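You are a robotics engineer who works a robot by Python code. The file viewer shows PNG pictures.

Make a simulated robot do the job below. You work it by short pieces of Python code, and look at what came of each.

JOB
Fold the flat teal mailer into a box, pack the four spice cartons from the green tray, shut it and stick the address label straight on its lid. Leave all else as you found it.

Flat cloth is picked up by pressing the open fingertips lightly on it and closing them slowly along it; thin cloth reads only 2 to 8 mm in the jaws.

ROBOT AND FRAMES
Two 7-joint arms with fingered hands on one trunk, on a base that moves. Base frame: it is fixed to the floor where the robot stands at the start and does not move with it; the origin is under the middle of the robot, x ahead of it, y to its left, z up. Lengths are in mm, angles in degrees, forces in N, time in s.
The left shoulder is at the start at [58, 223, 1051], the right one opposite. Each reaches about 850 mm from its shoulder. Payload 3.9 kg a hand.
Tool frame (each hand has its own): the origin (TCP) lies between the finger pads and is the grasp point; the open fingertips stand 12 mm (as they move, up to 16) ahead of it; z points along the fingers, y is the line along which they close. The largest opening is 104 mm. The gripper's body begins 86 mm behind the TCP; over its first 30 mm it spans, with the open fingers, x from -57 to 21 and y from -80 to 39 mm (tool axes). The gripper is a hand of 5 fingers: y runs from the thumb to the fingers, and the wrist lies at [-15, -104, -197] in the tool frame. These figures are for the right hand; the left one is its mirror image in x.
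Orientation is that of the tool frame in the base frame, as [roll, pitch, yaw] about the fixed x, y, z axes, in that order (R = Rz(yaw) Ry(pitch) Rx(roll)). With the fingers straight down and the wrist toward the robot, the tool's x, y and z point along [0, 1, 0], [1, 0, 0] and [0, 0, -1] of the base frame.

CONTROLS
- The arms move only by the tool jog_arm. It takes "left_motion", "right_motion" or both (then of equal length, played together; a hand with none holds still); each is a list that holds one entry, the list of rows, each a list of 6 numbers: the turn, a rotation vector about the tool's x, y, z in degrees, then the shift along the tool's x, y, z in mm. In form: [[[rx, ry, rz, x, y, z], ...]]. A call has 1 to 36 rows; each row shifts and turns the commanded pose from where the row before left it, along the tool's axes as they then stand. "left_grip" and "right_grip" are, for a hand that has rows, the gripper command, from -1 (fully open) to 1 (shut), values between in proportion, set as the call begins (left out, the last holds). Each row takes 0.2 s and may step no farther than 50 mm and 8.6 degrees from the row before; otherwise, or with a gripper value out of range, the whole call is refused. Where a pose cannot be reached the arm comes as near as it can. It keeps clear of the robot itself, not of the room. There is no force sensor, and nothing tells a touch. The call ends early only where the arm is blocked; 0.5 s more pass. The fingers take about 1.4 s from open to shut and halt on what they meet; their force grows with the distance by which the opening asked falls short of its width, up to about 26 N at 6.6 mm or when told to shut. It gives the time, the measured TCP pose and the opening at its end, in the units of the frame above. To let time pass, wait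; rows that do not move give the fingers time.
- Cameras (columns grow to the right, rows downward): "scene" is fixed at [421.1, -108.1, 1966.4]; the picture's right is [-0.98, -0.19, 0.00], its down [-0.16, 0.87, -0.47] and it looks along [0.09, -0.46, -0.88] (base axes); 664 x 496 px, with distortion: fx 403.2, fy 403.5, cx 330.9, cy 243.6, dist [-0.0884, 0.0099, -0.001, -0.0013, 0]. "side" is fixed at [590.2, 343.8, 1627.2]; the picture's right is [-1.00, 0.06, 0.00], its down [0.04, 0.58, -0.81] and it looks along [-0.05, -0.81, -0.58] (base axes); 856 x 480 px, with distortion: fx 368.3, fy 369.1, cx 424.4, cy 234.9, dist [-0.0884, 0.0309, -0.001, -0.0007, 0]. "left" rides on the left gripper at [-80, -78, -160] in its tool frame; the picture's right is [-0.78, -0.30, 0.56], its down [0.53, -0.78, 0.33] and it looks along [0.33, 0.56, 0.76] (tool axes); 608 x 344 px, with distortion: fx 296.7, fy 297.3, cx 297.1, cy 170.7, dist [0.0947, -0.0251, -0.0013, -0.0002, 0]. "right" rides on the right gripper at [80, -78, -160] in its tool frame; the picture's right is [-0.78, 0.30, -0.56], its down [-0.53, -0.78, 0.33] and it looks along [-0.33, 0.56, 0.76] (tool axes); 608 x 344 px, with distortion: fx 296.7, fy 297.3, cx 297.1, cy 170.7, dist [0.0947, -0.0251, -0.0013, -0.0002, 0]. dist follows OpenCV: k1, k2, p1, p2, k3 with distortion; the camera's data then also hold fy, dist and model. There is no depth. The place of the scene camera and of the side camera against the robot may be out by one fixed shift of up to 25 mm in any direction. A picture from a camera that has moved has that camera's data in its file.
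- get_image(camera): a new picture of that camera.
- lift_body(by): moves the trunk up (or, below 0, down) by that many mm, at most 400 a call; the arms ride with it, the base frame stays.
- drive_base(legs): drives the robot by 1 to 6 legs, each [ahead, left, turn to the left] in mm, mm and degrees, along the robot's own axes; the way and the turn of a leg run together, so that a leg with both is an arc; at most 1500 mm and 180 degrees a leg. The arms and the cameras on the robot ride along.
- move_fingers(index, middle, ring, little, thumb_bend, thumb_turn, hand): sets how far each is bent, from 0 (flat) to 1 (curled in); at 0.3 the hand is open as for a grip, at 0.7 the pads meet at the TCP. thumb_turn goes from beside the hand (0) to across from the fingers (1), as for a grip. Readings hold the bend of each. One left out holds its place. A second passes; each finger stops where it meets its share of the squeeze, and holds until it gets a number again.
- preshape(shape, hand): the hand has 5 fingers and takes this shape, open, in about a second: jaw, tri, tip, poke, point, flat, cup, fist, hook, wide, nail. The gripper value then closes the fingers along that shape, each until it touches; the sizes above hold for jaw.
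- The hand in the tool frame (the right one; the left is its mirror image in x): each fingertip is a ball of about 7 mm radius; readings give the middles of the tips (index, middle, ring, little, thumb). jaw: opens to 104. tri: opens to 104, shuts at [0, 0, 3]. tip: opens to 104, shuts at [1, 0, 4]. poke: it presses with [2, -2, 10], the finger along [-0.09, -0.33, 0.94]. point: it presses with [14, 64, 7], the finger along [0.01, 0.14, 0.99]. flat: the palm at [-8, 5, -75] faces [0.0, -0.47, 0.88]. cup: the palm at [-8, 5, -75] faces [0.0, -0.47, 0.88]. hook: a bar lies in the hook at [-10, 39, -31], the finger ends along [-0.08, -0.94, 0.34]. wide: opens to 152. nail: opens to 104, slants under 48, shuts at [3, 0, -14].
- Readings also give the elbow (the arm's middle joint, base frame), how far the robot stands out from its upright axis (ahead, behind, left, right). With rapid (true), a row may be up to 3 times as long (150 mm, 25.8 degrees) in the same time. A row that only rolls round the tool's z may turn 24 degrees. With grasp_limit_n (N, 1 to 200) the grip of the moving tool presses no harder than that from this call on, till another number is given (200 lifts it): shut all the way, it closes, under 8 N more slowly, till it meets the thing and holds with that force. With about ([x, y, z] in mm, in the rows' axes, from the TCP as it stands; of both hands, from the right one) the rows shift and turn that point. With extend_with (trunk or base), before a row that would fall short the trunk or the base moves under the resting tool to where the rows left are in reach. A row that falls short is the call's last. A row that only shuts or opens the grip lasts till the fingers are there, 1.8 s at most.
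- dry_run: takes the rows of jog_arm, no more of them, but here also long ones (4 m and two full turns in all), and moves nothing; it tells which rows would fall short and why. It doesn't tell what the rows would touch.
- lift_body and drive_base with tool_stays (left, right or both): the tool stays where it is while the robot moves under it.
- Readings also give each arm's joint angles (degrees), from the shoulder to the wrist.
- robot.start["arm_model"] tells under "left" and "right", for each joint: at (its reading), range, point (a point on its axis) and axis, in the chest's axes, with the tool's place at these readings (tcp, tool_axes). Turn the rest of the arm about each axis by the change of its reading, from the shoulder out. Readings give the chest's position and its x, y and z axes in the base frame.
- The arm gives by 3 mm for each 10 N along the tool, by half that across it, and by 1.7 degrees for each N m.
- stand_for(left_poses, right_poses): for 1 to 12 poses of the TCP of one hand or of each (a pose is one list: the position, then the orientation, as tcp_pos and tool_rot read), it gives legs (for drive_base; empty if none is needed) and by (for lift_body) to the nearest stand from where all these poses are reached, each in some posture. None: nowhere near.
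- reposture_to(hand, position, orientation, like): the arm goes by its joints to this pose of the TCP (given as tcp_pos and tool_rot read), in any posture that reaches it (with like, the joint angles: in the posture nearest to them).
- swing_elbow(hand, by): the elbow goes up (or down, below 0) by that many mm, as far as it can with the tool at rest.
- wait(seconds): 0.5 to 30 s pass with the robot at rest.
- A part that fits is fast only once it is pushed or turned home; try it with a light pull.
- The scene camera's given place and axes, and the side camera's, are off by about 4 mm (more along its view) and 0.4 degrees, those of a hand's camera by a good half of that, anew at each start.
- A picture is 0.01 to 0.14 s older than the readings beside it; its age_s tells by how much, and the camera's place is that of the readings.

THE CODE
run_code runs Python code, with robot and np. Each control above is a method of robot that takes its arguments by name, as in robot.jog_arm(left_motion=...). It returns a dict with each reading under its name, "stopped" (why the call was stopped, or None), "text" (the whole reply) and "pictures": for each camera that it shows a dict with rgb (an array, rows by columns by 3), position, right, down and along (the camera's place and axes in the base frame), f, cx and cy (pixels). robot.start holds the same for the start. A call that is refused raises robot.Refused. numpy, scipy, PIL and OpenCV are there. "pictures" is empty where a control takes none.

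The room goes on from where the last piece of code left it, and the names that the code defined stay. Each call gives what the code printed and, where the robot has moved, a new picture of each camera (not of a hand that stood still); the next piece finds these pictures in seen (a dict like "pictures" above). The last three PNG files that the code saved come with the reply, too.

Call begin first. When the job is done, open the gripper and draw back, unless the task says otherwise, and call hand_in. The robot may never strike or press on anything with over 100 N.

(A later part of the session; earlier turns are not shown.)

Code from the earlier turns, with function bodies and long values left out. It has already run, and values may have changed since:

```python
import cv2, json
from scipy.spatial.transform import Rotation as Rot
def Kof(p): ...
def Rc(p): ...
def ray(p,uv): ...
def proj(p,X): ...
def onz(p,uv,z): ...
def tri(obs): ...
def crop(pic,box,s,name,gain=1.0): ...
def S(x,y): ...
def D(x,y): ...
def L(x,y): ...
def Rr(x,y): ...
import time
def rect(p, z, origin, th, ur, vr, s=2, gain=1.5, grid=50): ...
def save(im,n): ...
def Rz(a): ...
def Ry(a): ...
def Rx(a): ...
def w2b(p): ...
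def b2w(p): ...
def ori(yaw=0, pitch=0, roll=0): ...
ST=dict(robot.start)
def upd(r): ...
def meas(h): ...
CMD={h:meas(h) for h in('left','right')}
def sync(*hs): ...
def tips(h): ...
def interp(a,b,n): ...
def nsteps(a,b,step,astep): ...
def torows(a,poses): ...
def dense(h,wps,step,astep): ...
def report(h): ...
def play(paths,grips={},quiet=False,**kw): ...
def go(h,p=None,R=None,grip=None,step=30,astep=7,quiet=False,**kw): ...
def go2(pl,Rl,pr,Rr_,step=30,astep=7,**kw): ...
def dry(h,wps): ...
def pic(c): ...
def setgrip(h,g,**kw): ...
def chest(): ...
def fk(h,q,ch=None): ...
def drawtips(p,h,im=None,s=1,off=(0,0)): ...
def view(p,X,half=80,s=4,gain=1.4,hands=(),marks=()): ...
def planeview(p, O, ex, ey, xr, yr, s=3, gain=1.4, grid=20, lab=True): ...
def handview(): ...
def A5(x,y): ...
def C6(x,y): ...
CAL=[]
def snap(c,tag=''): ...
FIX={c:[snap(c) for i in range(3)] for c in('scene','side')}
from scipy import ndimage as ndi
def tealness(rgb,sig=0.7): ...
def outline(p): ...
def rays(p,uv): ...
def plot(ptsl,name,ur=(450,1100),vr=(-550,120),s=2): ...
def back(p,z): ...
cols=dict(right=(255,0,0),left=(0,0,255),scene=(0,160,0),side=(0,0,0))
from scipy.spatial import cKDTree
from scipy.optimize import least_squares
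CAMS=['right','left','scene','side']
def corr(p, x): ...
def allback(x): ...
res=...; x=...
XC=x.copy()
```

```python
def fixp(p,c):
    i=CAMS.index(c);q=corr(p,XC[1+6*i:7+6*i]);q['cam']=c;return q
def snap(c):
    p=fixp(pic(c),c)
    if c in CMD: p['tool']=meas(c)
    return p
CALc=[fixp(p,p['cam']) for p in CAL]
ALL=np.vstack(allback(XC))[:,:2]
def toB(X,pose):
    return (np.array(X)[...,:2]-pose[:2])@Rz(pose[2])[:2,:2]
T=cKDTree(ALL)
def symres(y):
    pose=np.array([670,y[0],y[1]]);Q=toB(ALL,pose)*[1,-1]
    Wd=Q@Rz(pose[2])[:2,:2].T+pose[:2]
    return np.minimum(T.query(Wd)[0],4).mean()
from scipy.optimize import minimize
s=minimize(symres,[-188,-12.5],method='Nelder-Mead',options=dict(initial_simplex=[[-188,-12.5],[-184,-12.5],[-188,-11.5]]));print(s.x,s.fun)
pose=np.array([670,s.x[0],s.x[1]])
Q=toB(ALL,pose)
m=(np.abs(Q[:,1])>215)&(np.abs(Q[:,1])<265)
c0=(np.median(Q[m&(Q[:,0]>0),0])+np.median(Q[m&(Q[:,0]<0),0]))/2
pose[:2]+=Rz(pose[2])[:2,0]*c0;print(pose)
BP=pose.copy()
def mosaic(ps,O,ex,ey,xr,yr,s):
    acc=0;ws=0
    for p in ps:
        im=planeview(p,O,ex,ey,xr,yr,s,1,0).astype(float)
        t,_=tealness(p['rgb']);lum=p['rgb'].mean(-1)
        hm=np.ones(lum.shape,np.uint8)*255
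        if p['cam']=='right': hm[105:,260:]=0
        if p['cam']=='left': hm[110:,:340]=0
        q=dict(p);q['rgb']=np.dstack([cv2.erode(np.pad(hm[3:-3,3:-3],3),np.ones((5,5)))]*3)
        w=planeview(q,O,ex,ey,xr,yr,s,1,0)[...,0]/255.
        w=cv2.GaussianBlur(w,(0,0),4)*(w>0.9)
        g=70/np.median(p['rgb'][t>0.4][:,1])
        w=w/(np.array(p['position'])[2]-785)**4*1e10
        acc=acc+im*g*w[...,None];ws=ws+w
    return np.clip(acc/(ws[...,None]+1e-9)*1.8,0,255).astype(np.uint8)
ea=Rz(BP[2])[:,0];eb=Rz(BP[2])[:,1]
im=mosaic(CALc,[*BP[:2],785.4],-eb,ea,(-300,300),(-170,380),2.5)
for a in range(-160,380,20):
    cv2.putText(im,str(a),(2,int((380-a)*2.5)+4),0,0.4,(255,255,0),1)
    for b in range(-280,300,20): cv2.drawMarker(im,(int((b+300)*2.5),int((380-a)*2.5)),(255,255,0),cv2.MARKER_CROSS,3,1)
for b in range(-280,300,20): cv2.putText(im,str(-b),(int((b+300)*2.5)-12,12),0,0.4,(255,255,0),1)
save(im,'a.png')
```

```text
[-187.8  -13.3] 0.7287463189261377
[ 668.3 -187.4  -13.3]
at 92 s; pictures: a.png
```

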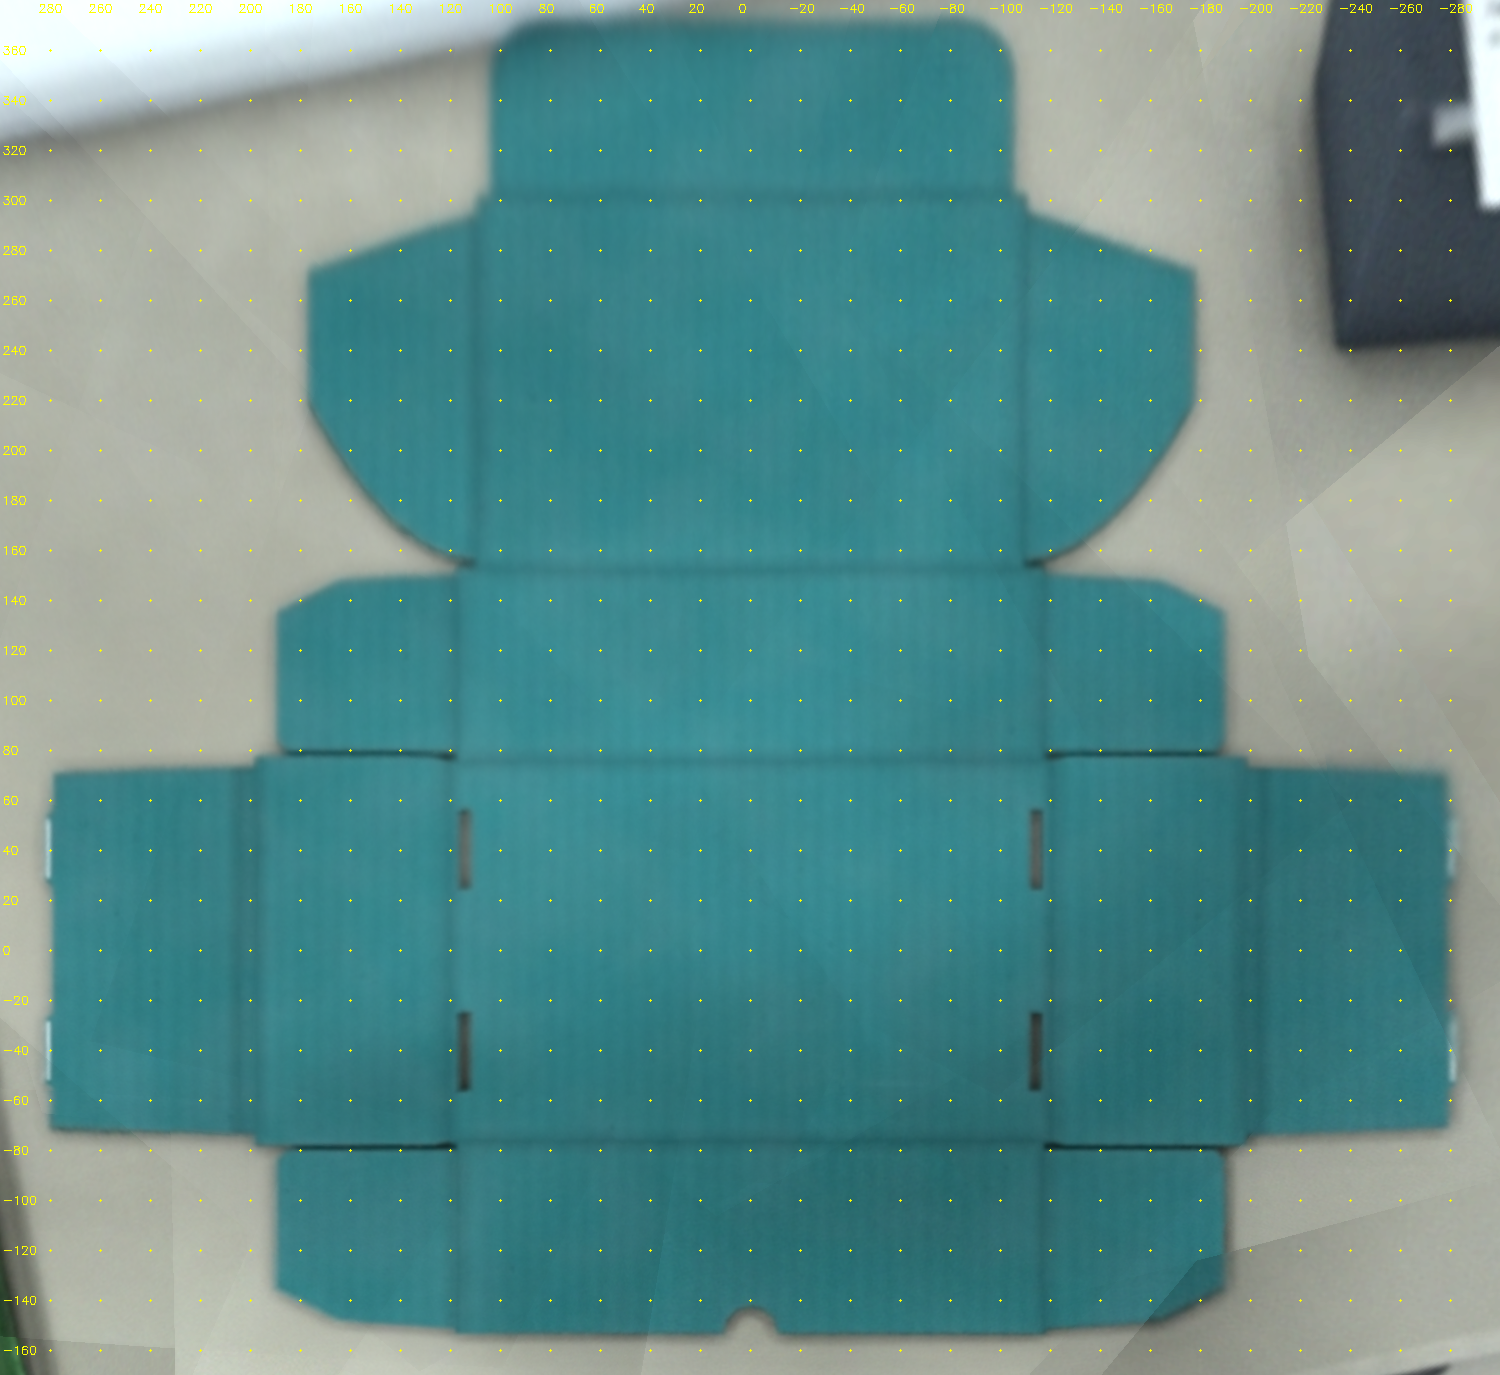

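```python
ZT=783.0; ZB=785.4
def mir(poly): return [(a,-b) for a,b in poly]
PAN={}
def addp(n,par,poly,hp,hd): PAN[n]=dict(par=par,poly=np.array([(a,b,0) for a,b in poly],float),hp=np.array([*hp,0.]),hd=np.array([*hd,0.]))
addp('base',None,[(-76,-121),(76,-121),(76,121),(-76,121)],(0,0),(1,0))
addp('F','base',[(-76,-117),(-76,117),(-153,117),(-153,11),(-146,8),(-143,0),(-146,-8),(-153,-11),(-153,-117)],(-76,0),(0,1))
addp('B','base',[(76,-117),(76,117),(152.5,117),(152.5,-117)],(76,0),(0,-1))
addp('lid','B',[(152.5,-110),(152.5,110),(302,110),(302,-110)],(152.5,0),(0,-1))
addp('tuck','lid',[(302,-104),(302,104),(354,104),(366,99),(370,88),(370,-88),(366,-99),(354,-104)],(302,0),(0,-1))
for s_,sg in(('L',1),('R',-1)):
    f=(lambda p:p) if sg>0 else mir
    addp('eF'+s_,'F',f([(-80,117),(-80,189),(-136,189),(-148,165),(-151,117)]),(0,117*sg),(sg,0))
    addp('eB'+s_,'B',f([(80,117),(80,189),(136,189),(148,165),(151,117)]),(0,117*sg),(sg,0))
    addp('o'+s_,'base',f([(-77.5,121),(77.5,121),(77.5,197.5),(-77.5,197.5)]),(0,121*sg),(sg,0))
    addp('s'+s_,'o'+s_,f([(-73,197.5),(73,197.5),(73,205),(-73,205)]),(0,197.5*sg),(sg,0))
    addp('i'+s_,'s'+s_,f([(-73,205),(73,205),(71,279),(-71,279)]),(0,205*sg),(sg,0))
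    addp('d'+s_,'lid',f([(155,110),(159,125),(170,143),(190,159),(219,177),(272,177),(295,110)]),(0,110*sg),(sg,0))
BOX=dict(u=BP[0],v=BP[1],yaw=BP[2],z=ZB-1)
def frames(bx=None):
    bx=bx or BOX;F={}
    for n,d in PAN.items():
        if d['par'] is None: F[n]=(Rz(bx['yaw'])@Ry(bx.get('tp',0))@Rx(bx.get('tr',0)),np.array([bx['u'],bx['v'],bx['z']]))
        else:
            R,t=F[d['par']];Ri=Rot.from_rotvec(d['hd']*np.radians(bx.get(n,0))).as_matrix()
            F[n]=(R@Ri,t+R@(d['hp']-Ri@d['hp']))
    return F
def pp(n,a,b,h=0,bx=None):
    R,t=frames(bx)[n];return R@np.array([a,b,h],float)+t
def bw(a,b,h=0,bx=None):   # box frame (h above blank top) -> work
    bx=bx or BOX;return Rz(bx['yaw'])@np.array([a,b,h],float)+[bx['u'],bx['v'],ZB]
def wb(X,bx=None):
    bx=bx or BOX;return (np.array(X,float)-[bx['u'],bx['v'],ZB])@Rz(bx['yaw'])
def bori(yaw=0,pitch=0,roll=0): return ori(BOX['yaw']+yaw,pitch,roll)
def overlay(p,X=None,half=None,s=3,gain=1.6,bx=None,only=None,draw=True,hands=()):
    H,W_=p['rgb'].shape[:2]
    if half is None: x0=y0=0;hx,hy=W_//2,H//2
    else:
        c=proj(p,w2b(X if X is not None else bw(40,0,40)))[0];hx,hy=(half,half) if np.isscalar(half) else half
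        x0=int(np.clip(c[0]-hx,0,max(0,W_-2*hx)));y0=int(np.clip(c[1]-hy,0,max(0,H-2*hy)))
    a=cv2.resize(p['rgb'][y0:y0+2*hy,x0:x0+2*hx],None,fx=s,fy=s,interpolation=cv2.INTER_CUBIC)
    a=np.clip(a*float(gain),0,255).astype(np.uint8)
    if draw:
      for n,(R,t) in frames(bx).items():
        if only and n not in only: continue
        V=PAN[n]['poly']@R.T+t
        for i in range(len(V)):
            A,B_=V[i],V[(i+1)%len(V)];k=max(2,int(np.linalg.norm(A-B_)/5))
            Q=w2b(A+(B_-A)*np.linspace(0,1,k)[:,None]);cc=(Q-p['position'])@Rc(p).T
            Q=Q[(cc[:,2]>20)&(np.hypot(cc[:,0],cc[:,1])<1.5*cc[:,2])]
            if len(Q):
                for uv in proj(p,Q): cv2.circle(a,(int((uv[0]+.5-x0)*s),int((uv[1]+.5-y0)*s)),1,(255,200,0),-1)
    for h in hands: drawtips(p,h,a,s,(x0,y0))
    return a
def look(draw=True,X=None,half=(130,110),s=3,name='a.png',**kw):
    global PS
    PS={c:snap(c) for c in('scene','side')}
    save(np.hstack([overlay(PS[c],X,half,s,g,draw=draw,**kw) for c,g in(('scene',2.0),('side',1.7))]),name)
def tipat(h,X,R,i=0):  # TCP position that puts fingertip i's middle at X
    return np.array(X,float)-R@np.array(ST[h+'_fingertips'][i])
def fine(h,p,n=2,tol=0.7):
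    for i in range(n):
        e=np.array(p)-meas(h)[0]
        if np.linalg.norm(e)<tol: break
        go(h,CMD[h][0]+e,quiet=True)
upd(robot.preshape(shape='jaw',hand='left'))
R_=bori(-10,0);pL=bw(0,150,40)
go('left',pL+[0,0,80],R_);go('left',pL,R_);fine('left',pL)
for z in (20,16,14,13,12,11,10,9,8,7):
    go('left',CMD['left'][0]*[1,1,0]+[0,0,ZB+z],quiet=True)
    print(z,meas('left')[0]-[0,0,ZB],tips('left')[:,2]-ZB,ST['left_bend'])
look()
```

```text
left tcp [702.3 -41.8 907.2] err [-0.6 -0.3  1.8] aerr [-0.3 -0.1  0.1] w 94.8 elb [ 400.  234. 1092.] q [  70   16  -71   69 -131   61 -150]
left tcp [702.4 -41.6 826.3] err [-0.4 -0.1  0.9] aerr [-0.2 -0.   0.1] w 94.8 elb [ 392.  220. 1063.] q [  65   14  -74   62 -134   52 -150]
20 [701.9 -39.7  22.3] [18.8 18.6 22.8 41.5 21.3] [0.31, 0.3, 0.3, 0.31, 0.35, 0.97]
16 [701.4 -39.5  17.9] [14.3 14.1 18.3 37.  17. ] [0.31, 0.3, 0.3, 0.31, 0.35, 0.97]
14 [702.3 -40.5  15. ] [11.4 11.2 15.4 34.1 14.1] [0.31, 0.3, 0.3, 0.31, 0.35, 0.97]
13 [703.8 -40.9  13.9] [10.3 10.1 14.3 33.  13. ] [0.31, 0.3, 0.3, 0.31, 0.35, 0.97]
12 [703.5 -41.8  13.1] [ 9.5  9.3 13.5 32.2 12.2] [0.31, 0.3, 0.3, 0.31, 0.35, 0.97]
11 [702.7 -40.5  13.1] [ 9.6  9.4 13.6 32.3 12.1] [0.31, 0.3, 0.3, 0.31, 0.35, 0.97]
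10 [701.7 -40.1  12.7] [ 9.1  8.9 13.1 31.8 11.8] [0.31, 0.3, 0.3, 0.31, 0.35, 0.97]
9 [702.3 -39.8   9.7] [ 6.2  6.  10.2 28.9  8.7] [0.31, 0.3, 0.3, 0.31, 0.35, 0.97]
8 [702.1 -39.7   9.6] [ 6.1  5.9 10.1 28.8  8.6] [0.31, 0.3, 0.3, 0.31, 0.35, 0.97]
7 [702.1 -41.    8.5] [ 5.   4.8  9.  27.7  7.5] [0.31, 0.3, 0.3, 0.31, 0.35, 0.97]
at 105 s; pictures: scene, left, side, a.png
```

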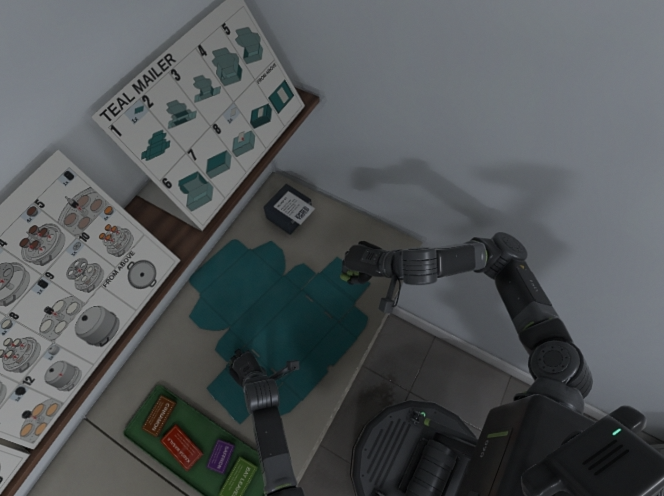

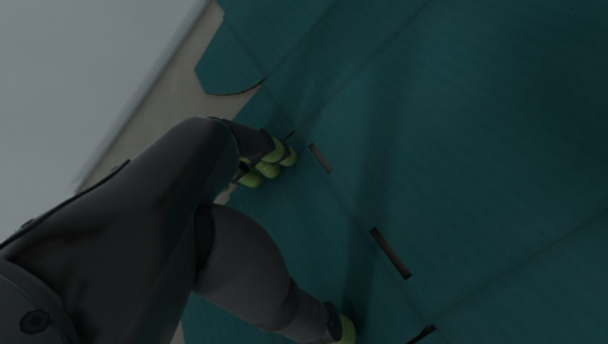

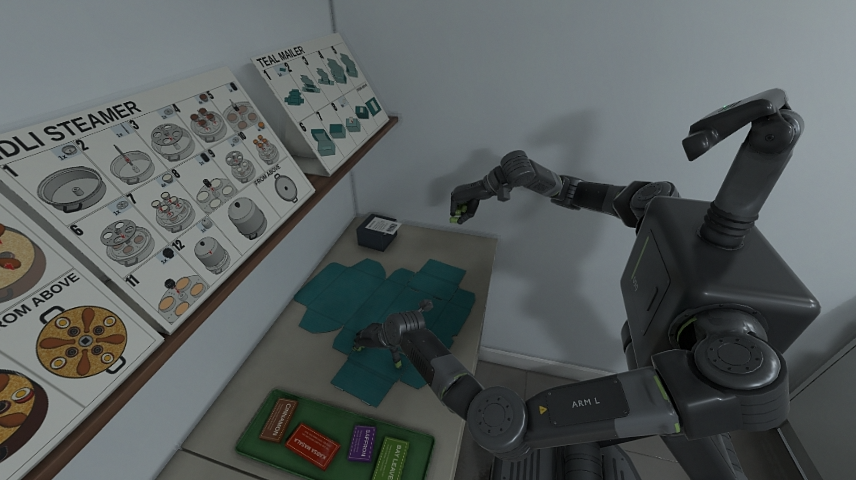

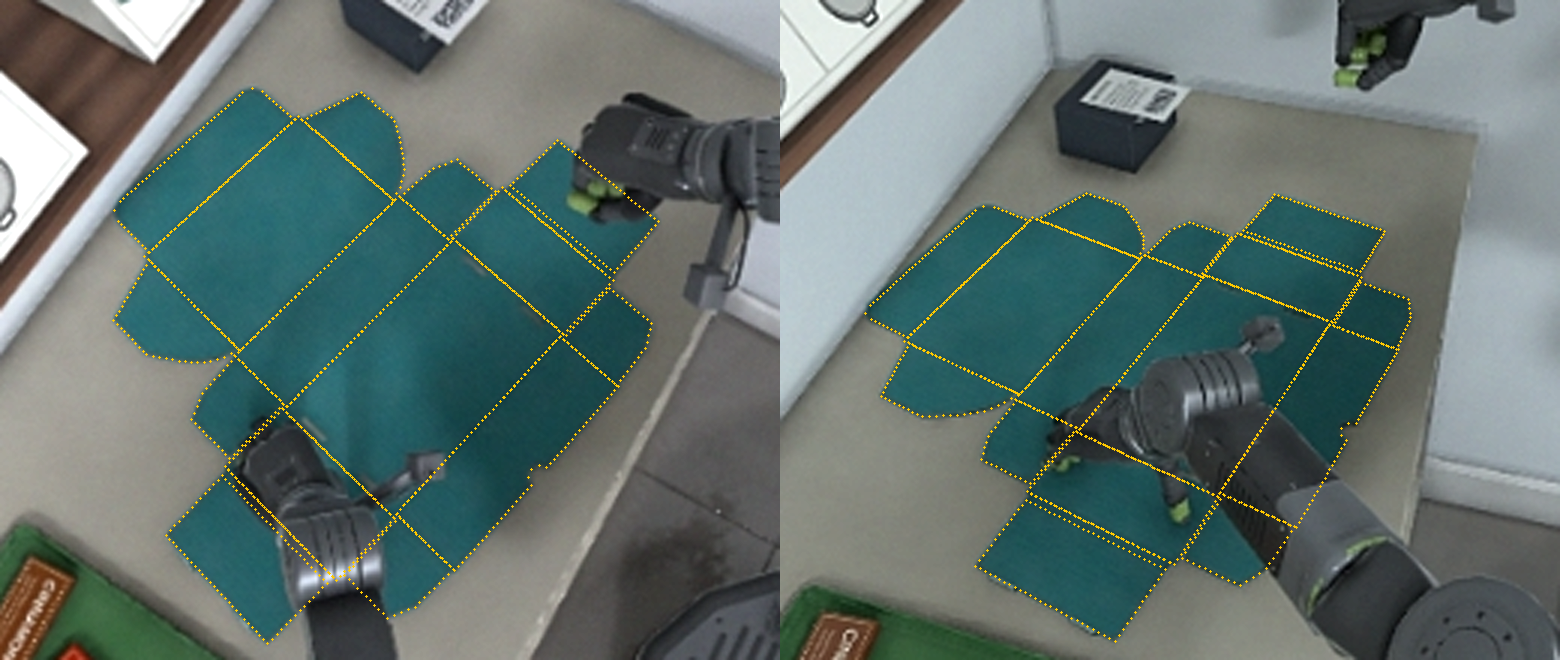

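```python
for z in (6,5,4,3,2,1,0,-1):
    go('left',CMD['left'][0]*[1,1,0]+[0,0,ZB+z],quiet=True)
    print(z,meas('left')[0]-[0,0,ZB],tips('left')[:,2]-ZB,ST['left_bend'],np.array(ST['left_fingertips'])[[0,1,4]].ravel())
```

```text
6 [702.1 -41.    8.6] [ 5.2  5.   9.2 27.9  7.5] [0.31, 0.3, 0.3, 0.31, 0.35, 0.97] [ -5.6  57.7   3.7  10.2  59.    3.9   0.1 -59.7   0.8]
5 [702.1 -41.9   9.5] [ 6.3  6.1 10.4 29.1  8.2] [0.31, 0.3, 0.3, 0.31, 0.35, 0.97] [ -5.6  57.7   3.7  10.2  59.    3.9   0.1 -59.7   0.8]
4 [701.8 -41.9   9.4] [ 6.3  6.1 10.4 29.1  8. ] [0.31, 0.3, 0.3, 0.31, 0.35, 0.97] [ -5.6  57.7   3.7  10.2  59.    3.9   0.1 -59.7   0.8]
3 [702.8 -42.    8.4] [ 5.6  6.7  9.7 28.5  6.7] [0.31, 0.31, 0.3, 0.31, 0.35, 0.97] [ -5.6  57.7   3.7  10.9  57.9   2.6   0.1 -59.7   0.8]
2 [702.9 -41.8   8. ] [ 5.3  6.4  9.4 28.2  6.2] [0.31, 0.31, 0.3, 0.31, 0.35, 0.97] [ -5.6  57.7   3.7  10.9  57.9   2.6   0.1 -59.7   0.8]
1 [702.6 -42.3   7.1] [ 4.4  4.3  8.5 27.3  5.3] [0.31, 0.31, 0.3, 0.31, 0.35, 0.97] [ -5.6  57.7   3.7  11.3  58.9   3.8   0.1 -59.7   0.8]
0 [702.7 -42.3   7. ] [ 4.4  4.3  8.5 27.3  5.1] [0.31, 0.3, 0.3, 0.31, 0.35, 0.97] [ -5.6  57.7   3.7  11.3  58.9   3.8   0.1 -59.7   0.8]
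-1 [702.8 -42.1   7.4] [ 5.1  5.   9.2 27.9  5.1] [0.31, 0.3, 0.3, 0.31, 0.35, 0.97] [ -5.6  57.7   3.7  11.3  58.9   3.8   0.1 -59.7   0.8]
at 112 s; pictures: scene, side
```

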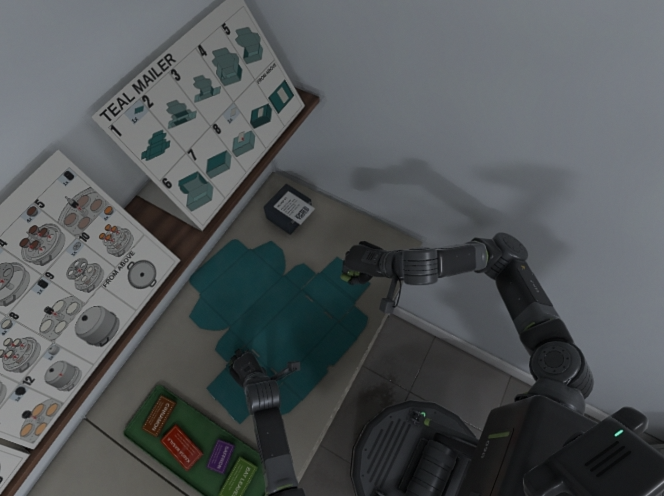

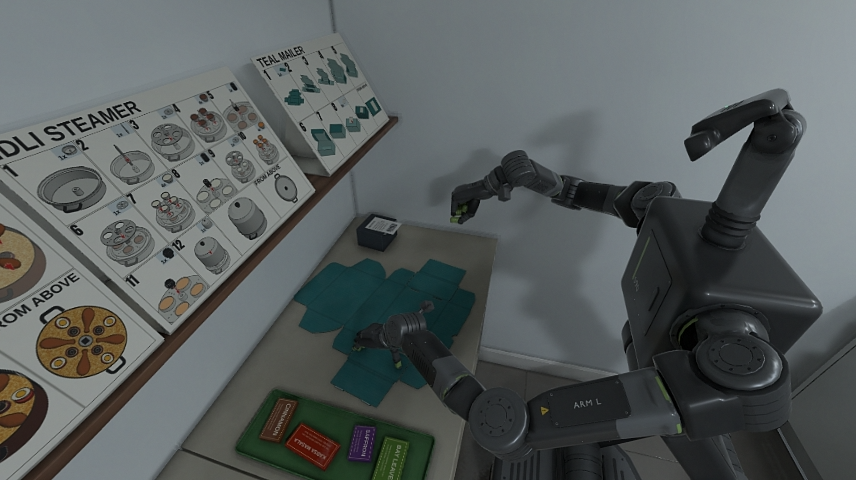

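```python
go('left',CMD['left'][0]*[1,1,0]+[0,0,ZB+2],quiet=True)
upd(robot.preshape(shape='nail',hand='right'));setgrip('right',0.1)
upd(robot.move_fingers(index=0.95,hand='right'))
print(ST['right_fingertips'],ST['right_bend'])
R_=bori(15,-5)
X=bw(-172,-70,40)
go('right',tipat('right',X+[0,0,60],R_,4),R_);go('right',tipat('right',bw(-172,-70,14),R_,4),R_,step=15)
print(wb(tips('right')))
def hv(h,X=None,half=(110,80),s=5,gain=1.8,name=None,draw=False,**kw):
    p=snap(h);PS[h]=p
    a=overlay(p,meas(h)[0] if X is None else X,half,s,gain,draw=draw,**kw)
    if name: save(a,name)
    return a
hv('right',tips('right')[4],name='a.png',draw=True)
```

```text
[[4.8, -1.6, -31.4], [-8.7, -3.9, -46.7], [-24.5, -6.9, -55.8], [-37.1, -7.9, -61.9], [1.3, -31.7, -15.9]] [0.85, 0.93, 0.95, 0.96, 0.39, 1.0]
right tcp [ 512.3 -213.2  867. ] err [-2.8  3.2  0.2] aerr [-0.2  0.1 -0.2] w 24.2 elb [ 263. -467.  988.] q [ 38  36 -49 118  27 -90  53]
right tcp [ 514.3 -214.7  780.8] err [-0.8  1.6  0. ] aerr [-0.2 -0.  -0.2] w 24.2 elb [ 234. -466.  968.] q [ 31  36 -54 109  19 -77  53]
[[-152.4  -58.8   45.8]
 [-141.3  -70.3   42.3]
 [-139.4  -86.1   51.7]
 [-136.6  -98.3   57.9]
 [-173.2  -68.5   14. ]]
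at 123 s; pictures: scene, right, side, a.png
```

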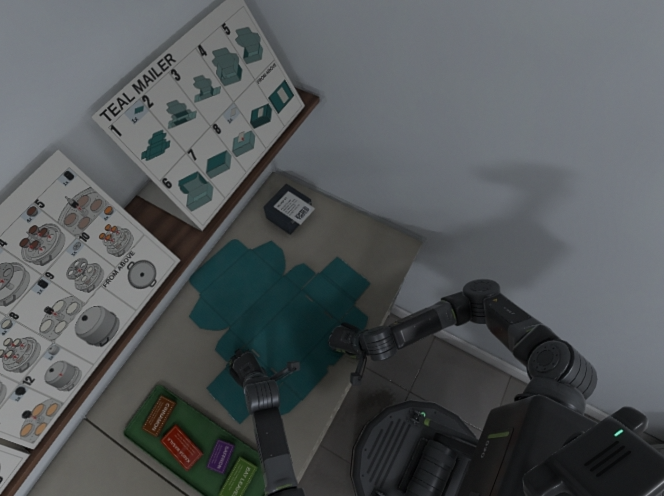

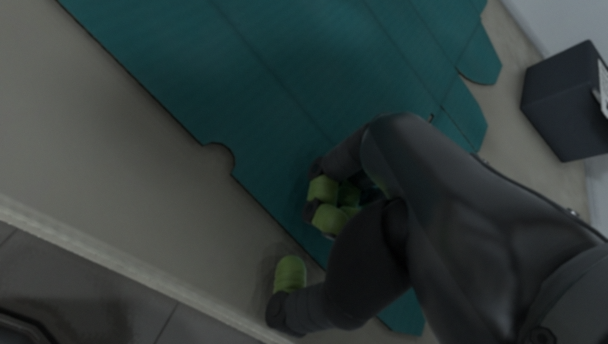

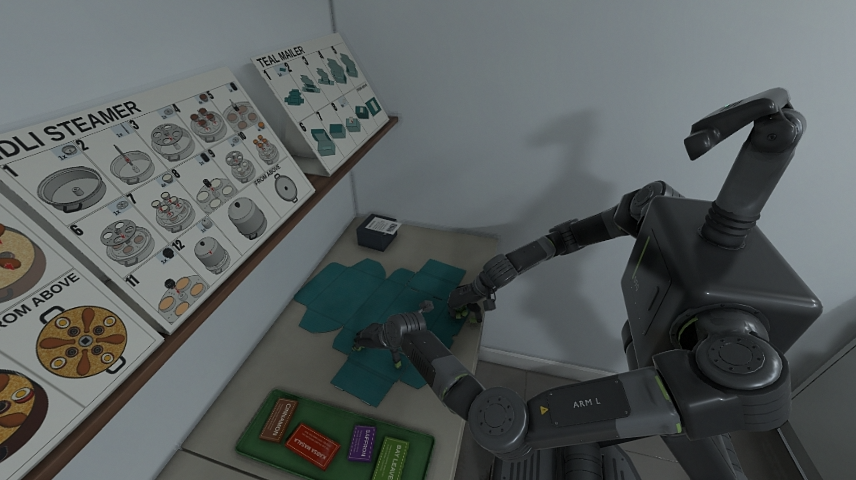

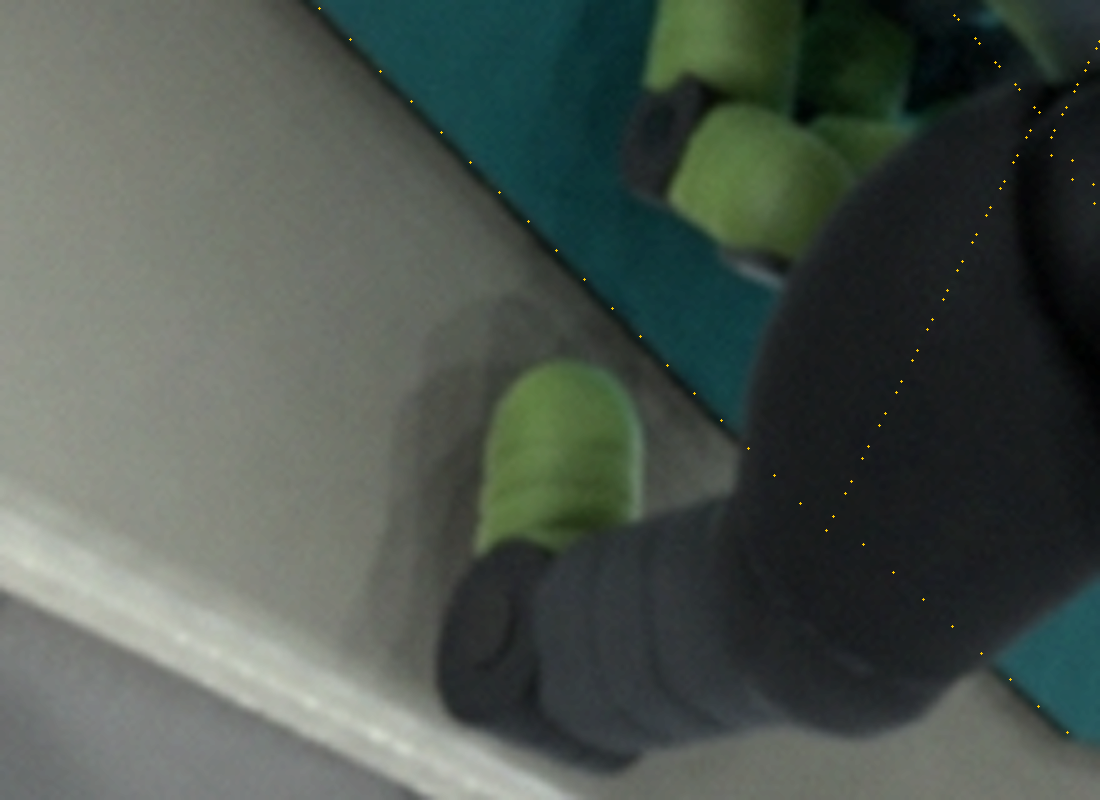

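```python
def rel(h,d,frame='box',**kw):
    d=np.array(d,float)
    if frame=='box': d=Rz(BOX['yaw'])@d
    return go(h,CMD[h][0]+d,quiet=True,**kw)
def st(h,i=None):
    T=wb(tips(h));print(h,'err',(meas(h)[0]-CMD[h][0])@Rz(BOX['yaw']),'tip',T[i] if i is not None else T,'bend',ST[h+'_bend'])
for k in range(6):
    rel('right',[0,0,-2]);st('right',4)
ims=[]
for k in range(6):
    rel('right',[3,0,0]);st('right',4);ims.append(hv('right',tips('right')[4],(70,55),3.5))
def grid(ims,n=3,name='a.png'):
    while len(ims)%n: ims=ims+[np.zeros_like(ims[0])]
    save(np.vstack([np.hstack(ims[i:i+n]) for i in range(0,len(ims),n)]),name)
grid(ims)
```

```text
right err [-1.6  0.8  0.3] tip [-173.7  -68.9   12.3] bend [0.95, 0.93, 0.95, 0.96, 0.39, 1.0]
right err [-3.8  1.6  0.5] tip [-175.8  -68.2   10.4] bend [0.95, 0.93, 0.95, 0.96, 0.39, 1.0]
right err [-3.   2.2  0.1] tip [-175.1  -67.6    8. ] bend [0.95, 0.93, 0.95, 0.96, 0.39, 1.0]
right err [-1.9  1.   0. ] tip [-174.   -68.8    5.9] bend [0.95, 0.93, 0.95, 0.96, 0.39, 1.0]
right err [-1.9  1.   1.2] tip [-174.   -68.8    5.1] bend [0.95, 0.93, 0.95, 0.96, 0.39, 1.0]
right err [-1.7  1.2  2.8] tip [-172.6  -69.4    3.5] bend [0.95, 0.93, 0.95, 0.96, 0.39, 1.0]
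right err [-1.1  2.6  2.8] tip [-169.   -68.     3.6] bend [0.95, 0.93, 0.95, 0.96, 0.39, 1.0]
right err [-2.8  3.   3. ] tip [-167.4  -66.5    4.2] bend [0.95, 0.93, 0.95, 0.96, 0.39, 1.0]
right err [-2.8  2.6  3. ] tip [-164.3  -66.9    4.2] bend [0.95, 0.93, 0.95, 0.96, 0.39, 1.0]
right err [-2.2  2.7  2.7] tip [-160.7  -66.8    3.9] bend [0.95, 0.93, 0.95, 0.96, 0.39, 1.0]
right err [-2.2  1.7  3.3] tip [-157.7  -67.8    4.5] bend [0.95, 0.93, 0.95, 0.96, 0.39, 1.0]
right err [-3.   1.3  2.1] tip [-156.6  -68.8    2. ] bend [0.95, 0.93, 0.95, 0.96, 0.39, 1.0]
at 133 s; pictures: scene, right, side, a.png
```

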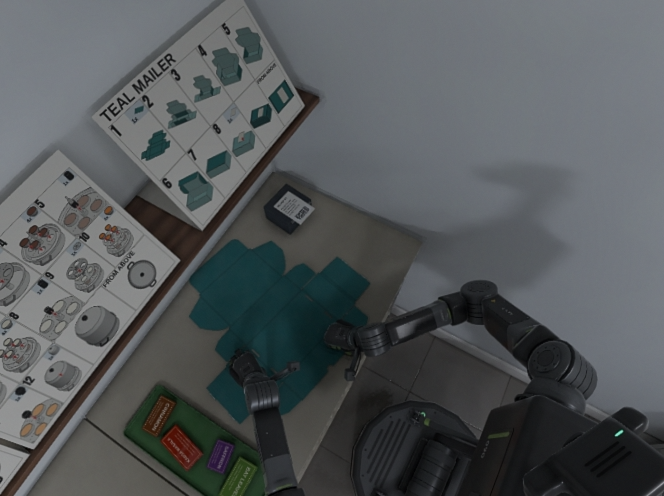

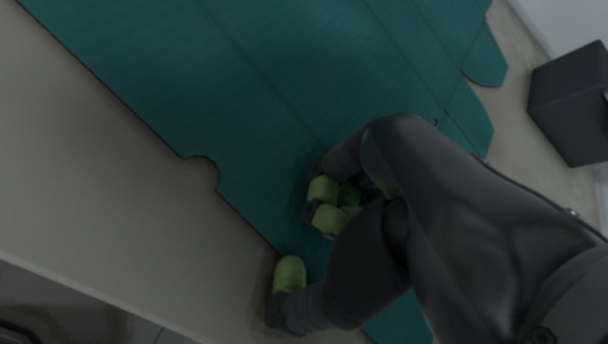

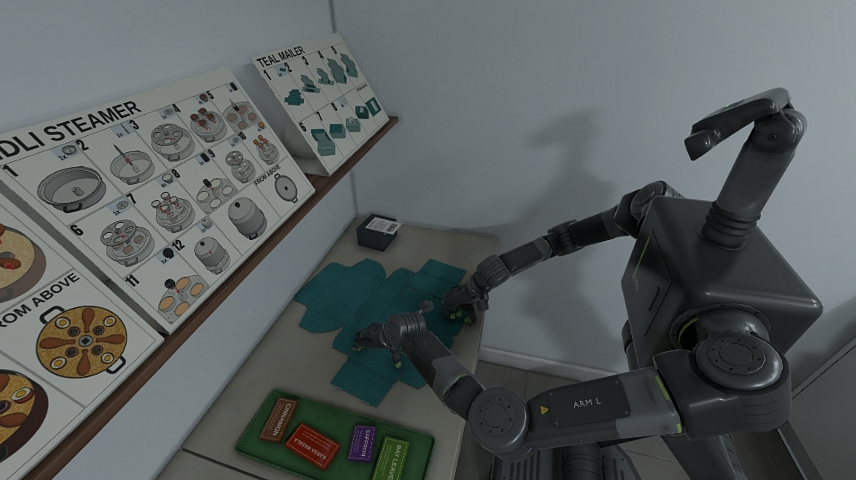

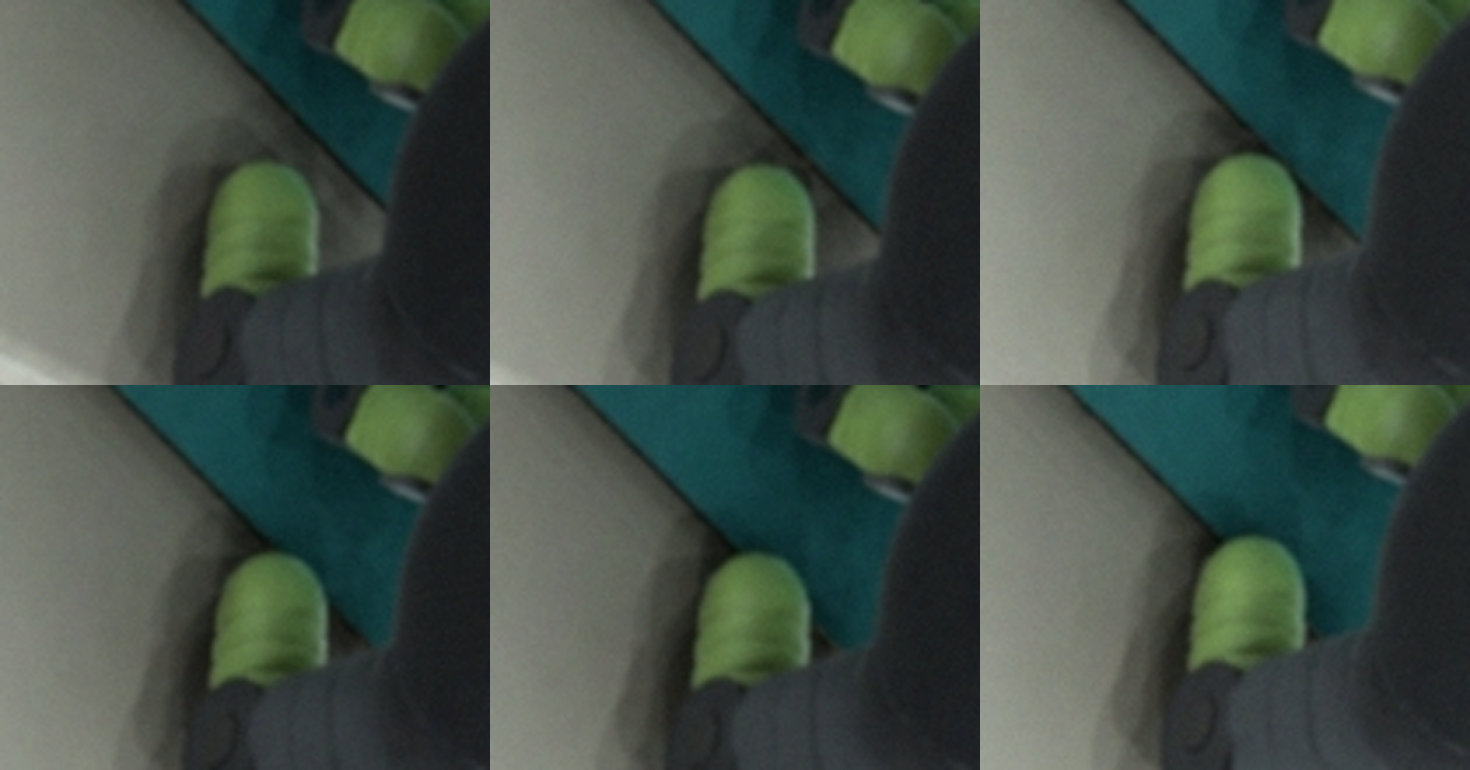

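```python
ims=[]
for d in ([2,0,0],[0,0,4],[0.3,0,4],[0.8,0,5],[1.2,0,5],[1.7,0,5]):
    rel('right',d);st('right',4);ims.append(hv('right',tips('right')[4],(90,70),2.7))
grid(ims)
```

```text
right err [-3.1  1.3  2.2] tip [-155.8  -69.     2.3] bend [0.95, 0.93, 0.95, 0.96, 0.38, 1.0]
right err [-2.3  0.8 -0.2] tip [-155.   -69.5    3.9] bend [0.95, 0.93, 0.95, 0.96, 0.38, 1.0]
right err [-2.6  0.7  0.5] tip [-153.8  -68.5   10.5] bend [0.95, 0.93, 0.95, 0.96, 0.39, 1.0]
right err [-1.5  0.6  0.4] tip [-151.9  -68.6   15.4] bend [0.95, 0.93, 0.95, 0.96, 0.39, 1.0]
right err [-2.7  0.9 -1.4] tip [-151.9  -68.3   18.6] bend [0.95, 0.93, 0.95, 0.96, 0.39, 1.0]
right err [-3.2  0.6  0.6] tip [-150.7  -68.7   25.6] bend [0.95, 0.93, 0.95, 0.96, 0.39, 1.0]
at 140 s; pictures: scene, right, side, a.png
```

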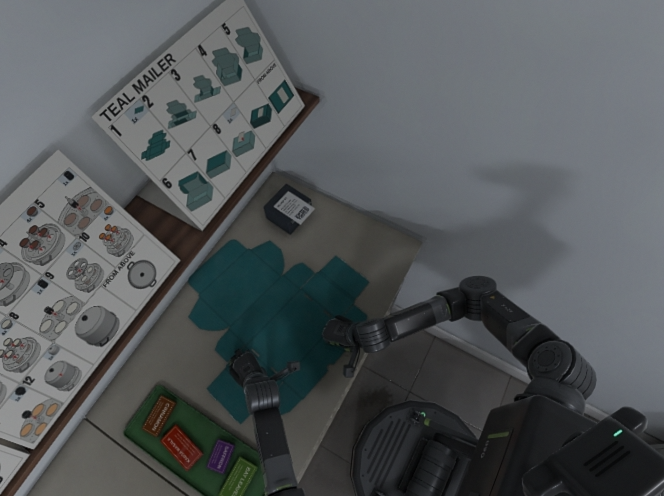

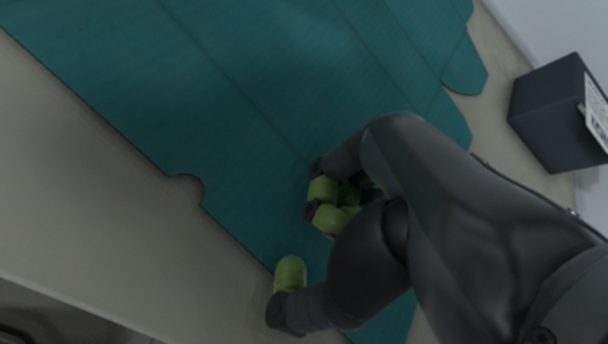

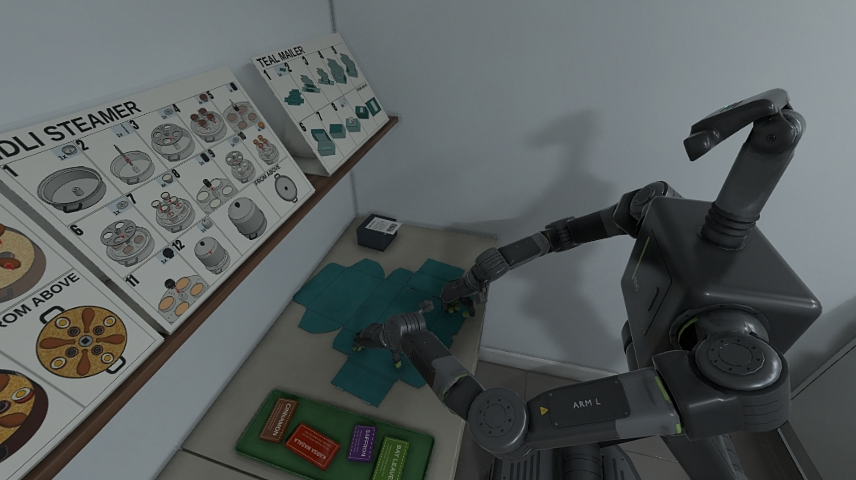

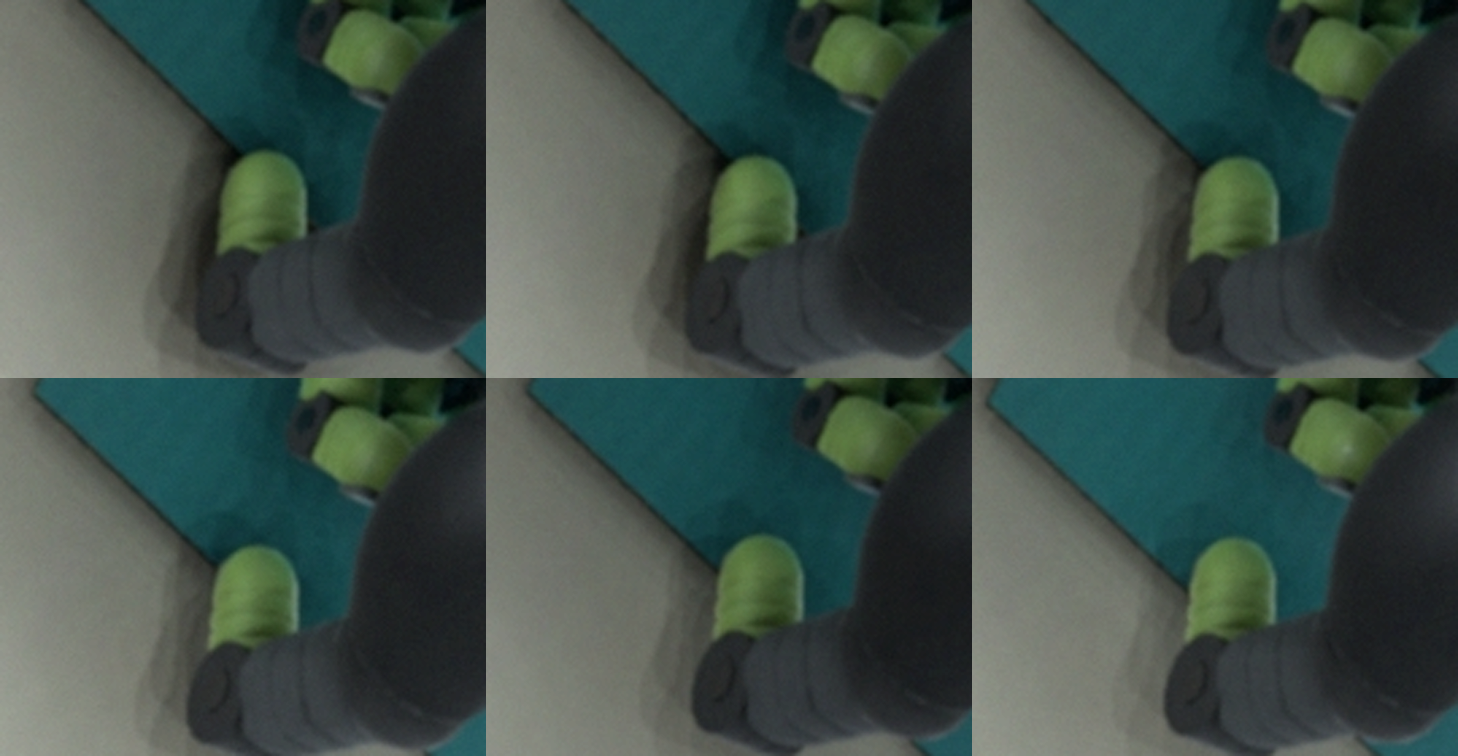

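```python
def masks(p):
    if 'mk' in p: return p['mk']
    a=cv2.GaussianBlur(p['rgb'].astype(np.float32),(0,0),0.6);R,G,B=a[...,0],a[...,1],a[...,2]
    lum=a.mean(-1);t=(np.minimum(G,B+3)-R)/(lum+6)
    teal=np.clip((t-0.10)/0.3,0,1)*(B>0.8*G)*(B<1.35*G)
    sat=(a.max(-1)-a.min(-1))/(lum+6)
    table=(R>=B*1.03)&(sat<0.3)&(lum>38)
    wall=(lum>85)&(sat<0.2)
    bg=(table|wall)
    known=cv2.morphologyEx(((teal>0.5)|bg).astype(np.uint8),cv2.MORPH_CLOSE,np.ones((3,3)))
    known=cv2.erode(known,np.ones((3,3)))
    p['mk']=(teal.astype(np.float32),known.astype(np.float32));return p['mk']
def pproj(p,X):
    cc=(w2b(X)-p['position'])@p.setdefault('Rm',Rc(p)).T
    z=np.maximum(cc[:,2],15);x=cc[:,0]/z;y=cc[:,1]/z;r2=np.minimum(x*x+y*y,2.2);k1,k2,p1,p2,k3=p['dist']
    f=1+k1*r2+k2*r2*r2
    return np.clip(np.c_[(x*f+2*p1*x*y+p2*(r2+2*x*x))*p['f']+p['cx'],(y*f+p1*(r2+2*y*y)+2*p2*x*y)*p['fy']+p['cy']],-4000,4000),cc[:,2]
for n,d in PAN.items():
    V=d['poly'];o=[]
    for i in range(len(V)):
        A,B_=V[i],V[(i+1)%len(V)];k=max(1,int(np.linalg.norm(A-B_)/30));o+=list(A+(B_-A)*(np.arange(k)/k)[:,None])
    d['dp']=np.array(o)
def sil(p,F,S_=3):
    H,W_=p['rgb'].shape[:2];m=np.zeros((H*S_,W_*S_),np.uint8)
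    for n,(R,t) in F.items():
        uv,z=pproj(p,PAN[n]['dp']@R.T+t)
        cv2.fillPoly(m,[np.round(((uv+.5)*S_-.5)*16).astype(np.int32)],255,cv2.LINE_8,4)
    return cv2.resize(m,(W_,H),interpolation=cv2.INTER_AREA).astype(np.float32)/255
def fit(keys,ps=None,sigs=(4,2,1),apply=True,bx=None,verbose=True):
    ps=ps or list(PS.values());bx=dict(bx or BOX)
    x=np.array([bx.get(k,0) for k in keys],float);x0=x.copy()
    stp=np.array([0.6 if k in('u','v','z') else 0.25 if k in('yaw','tp','tr') else 0.8 for k in keys])
    for sg in sigs:
        def res(x):
            b=dict(bx);b.update(zip(keys,x));F=frames(b);o=[]
            for p in ps:
                t,k=masks(p);d=cv2.GaussianBlur((sil(p,F)-t)*k,(0,0),sg);q=max(1,int(sg));o.append(d[::q,::q].ravel())
            return np.concatenate(o)
        r=res(x)
        for it in range(6):
            J=np.stack([(res(x+np.eye(len(x))[i]*stp*max(1,sg/2))-res(x-np.eye(len(x))[i]*stp*max(1,sg/2)))/(2*max(1,sg/2)) for i in range(len(x))],1)
            Hh=J.T@J;dx=-np.linalg.solve(Hh+np.eye(len(x))*0.02,J.T@r)*stp
            ok=False
            for a in(2,1,0.4):
                r2=res(x+dx*a)
                if r2@r2<r@r: x=x+dx*a;r=r2;ok=True;break
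            if not ok or np.abs(dx/stp).max()<0.2: break
    bx.update({k:round(float(v),1) for k,v in zip(keys,x)})
    if verbose: print('fit',{k:bx[k] for k in keys},'info',np.round(np.sqrt(np.diag(Hh)),1),'cost',round(float(r@r)))
    if apply: BOX.update(bx)
    return bx
def snapall():
    global PS
    PS={c:snap(c) for c in CAMS}
def show(name='a.png',X=None,draw=True,only=None,half=(115,100),hands=()):
    top=np.hstack([overlay(PS[c],X,half,760/(2*half[0]),g,draw=draw,only=only,hands=hands) for c,g in(('scene',2.0),('side',1.7))])
    bot=np.hstack([overlay(PS[c],None,None,1.25,g,draw=draw,only=only) for c,g in(('left',1.9),('right',1.6))])
    w=min(top.shape[1],bot.shape[1]);save(np.vstack([top[:,:w],bot[:,:w]]),name)
snapall();t0=time.time();fit(['u','v','yaw','F','eFL','eFR']);print(time.time()-t0);show()
```

```text
fit {'u': 670.9, 'v': -187.8, 'yaw': -12.6, 'F': -0.3, 'eFL': 2.4, 'eFR': 3.7} info [11.   5.4 10.1  5.2  0.7  0.8] cost 4943
10.645633697509766
at 142 s; pictures: a.png
```

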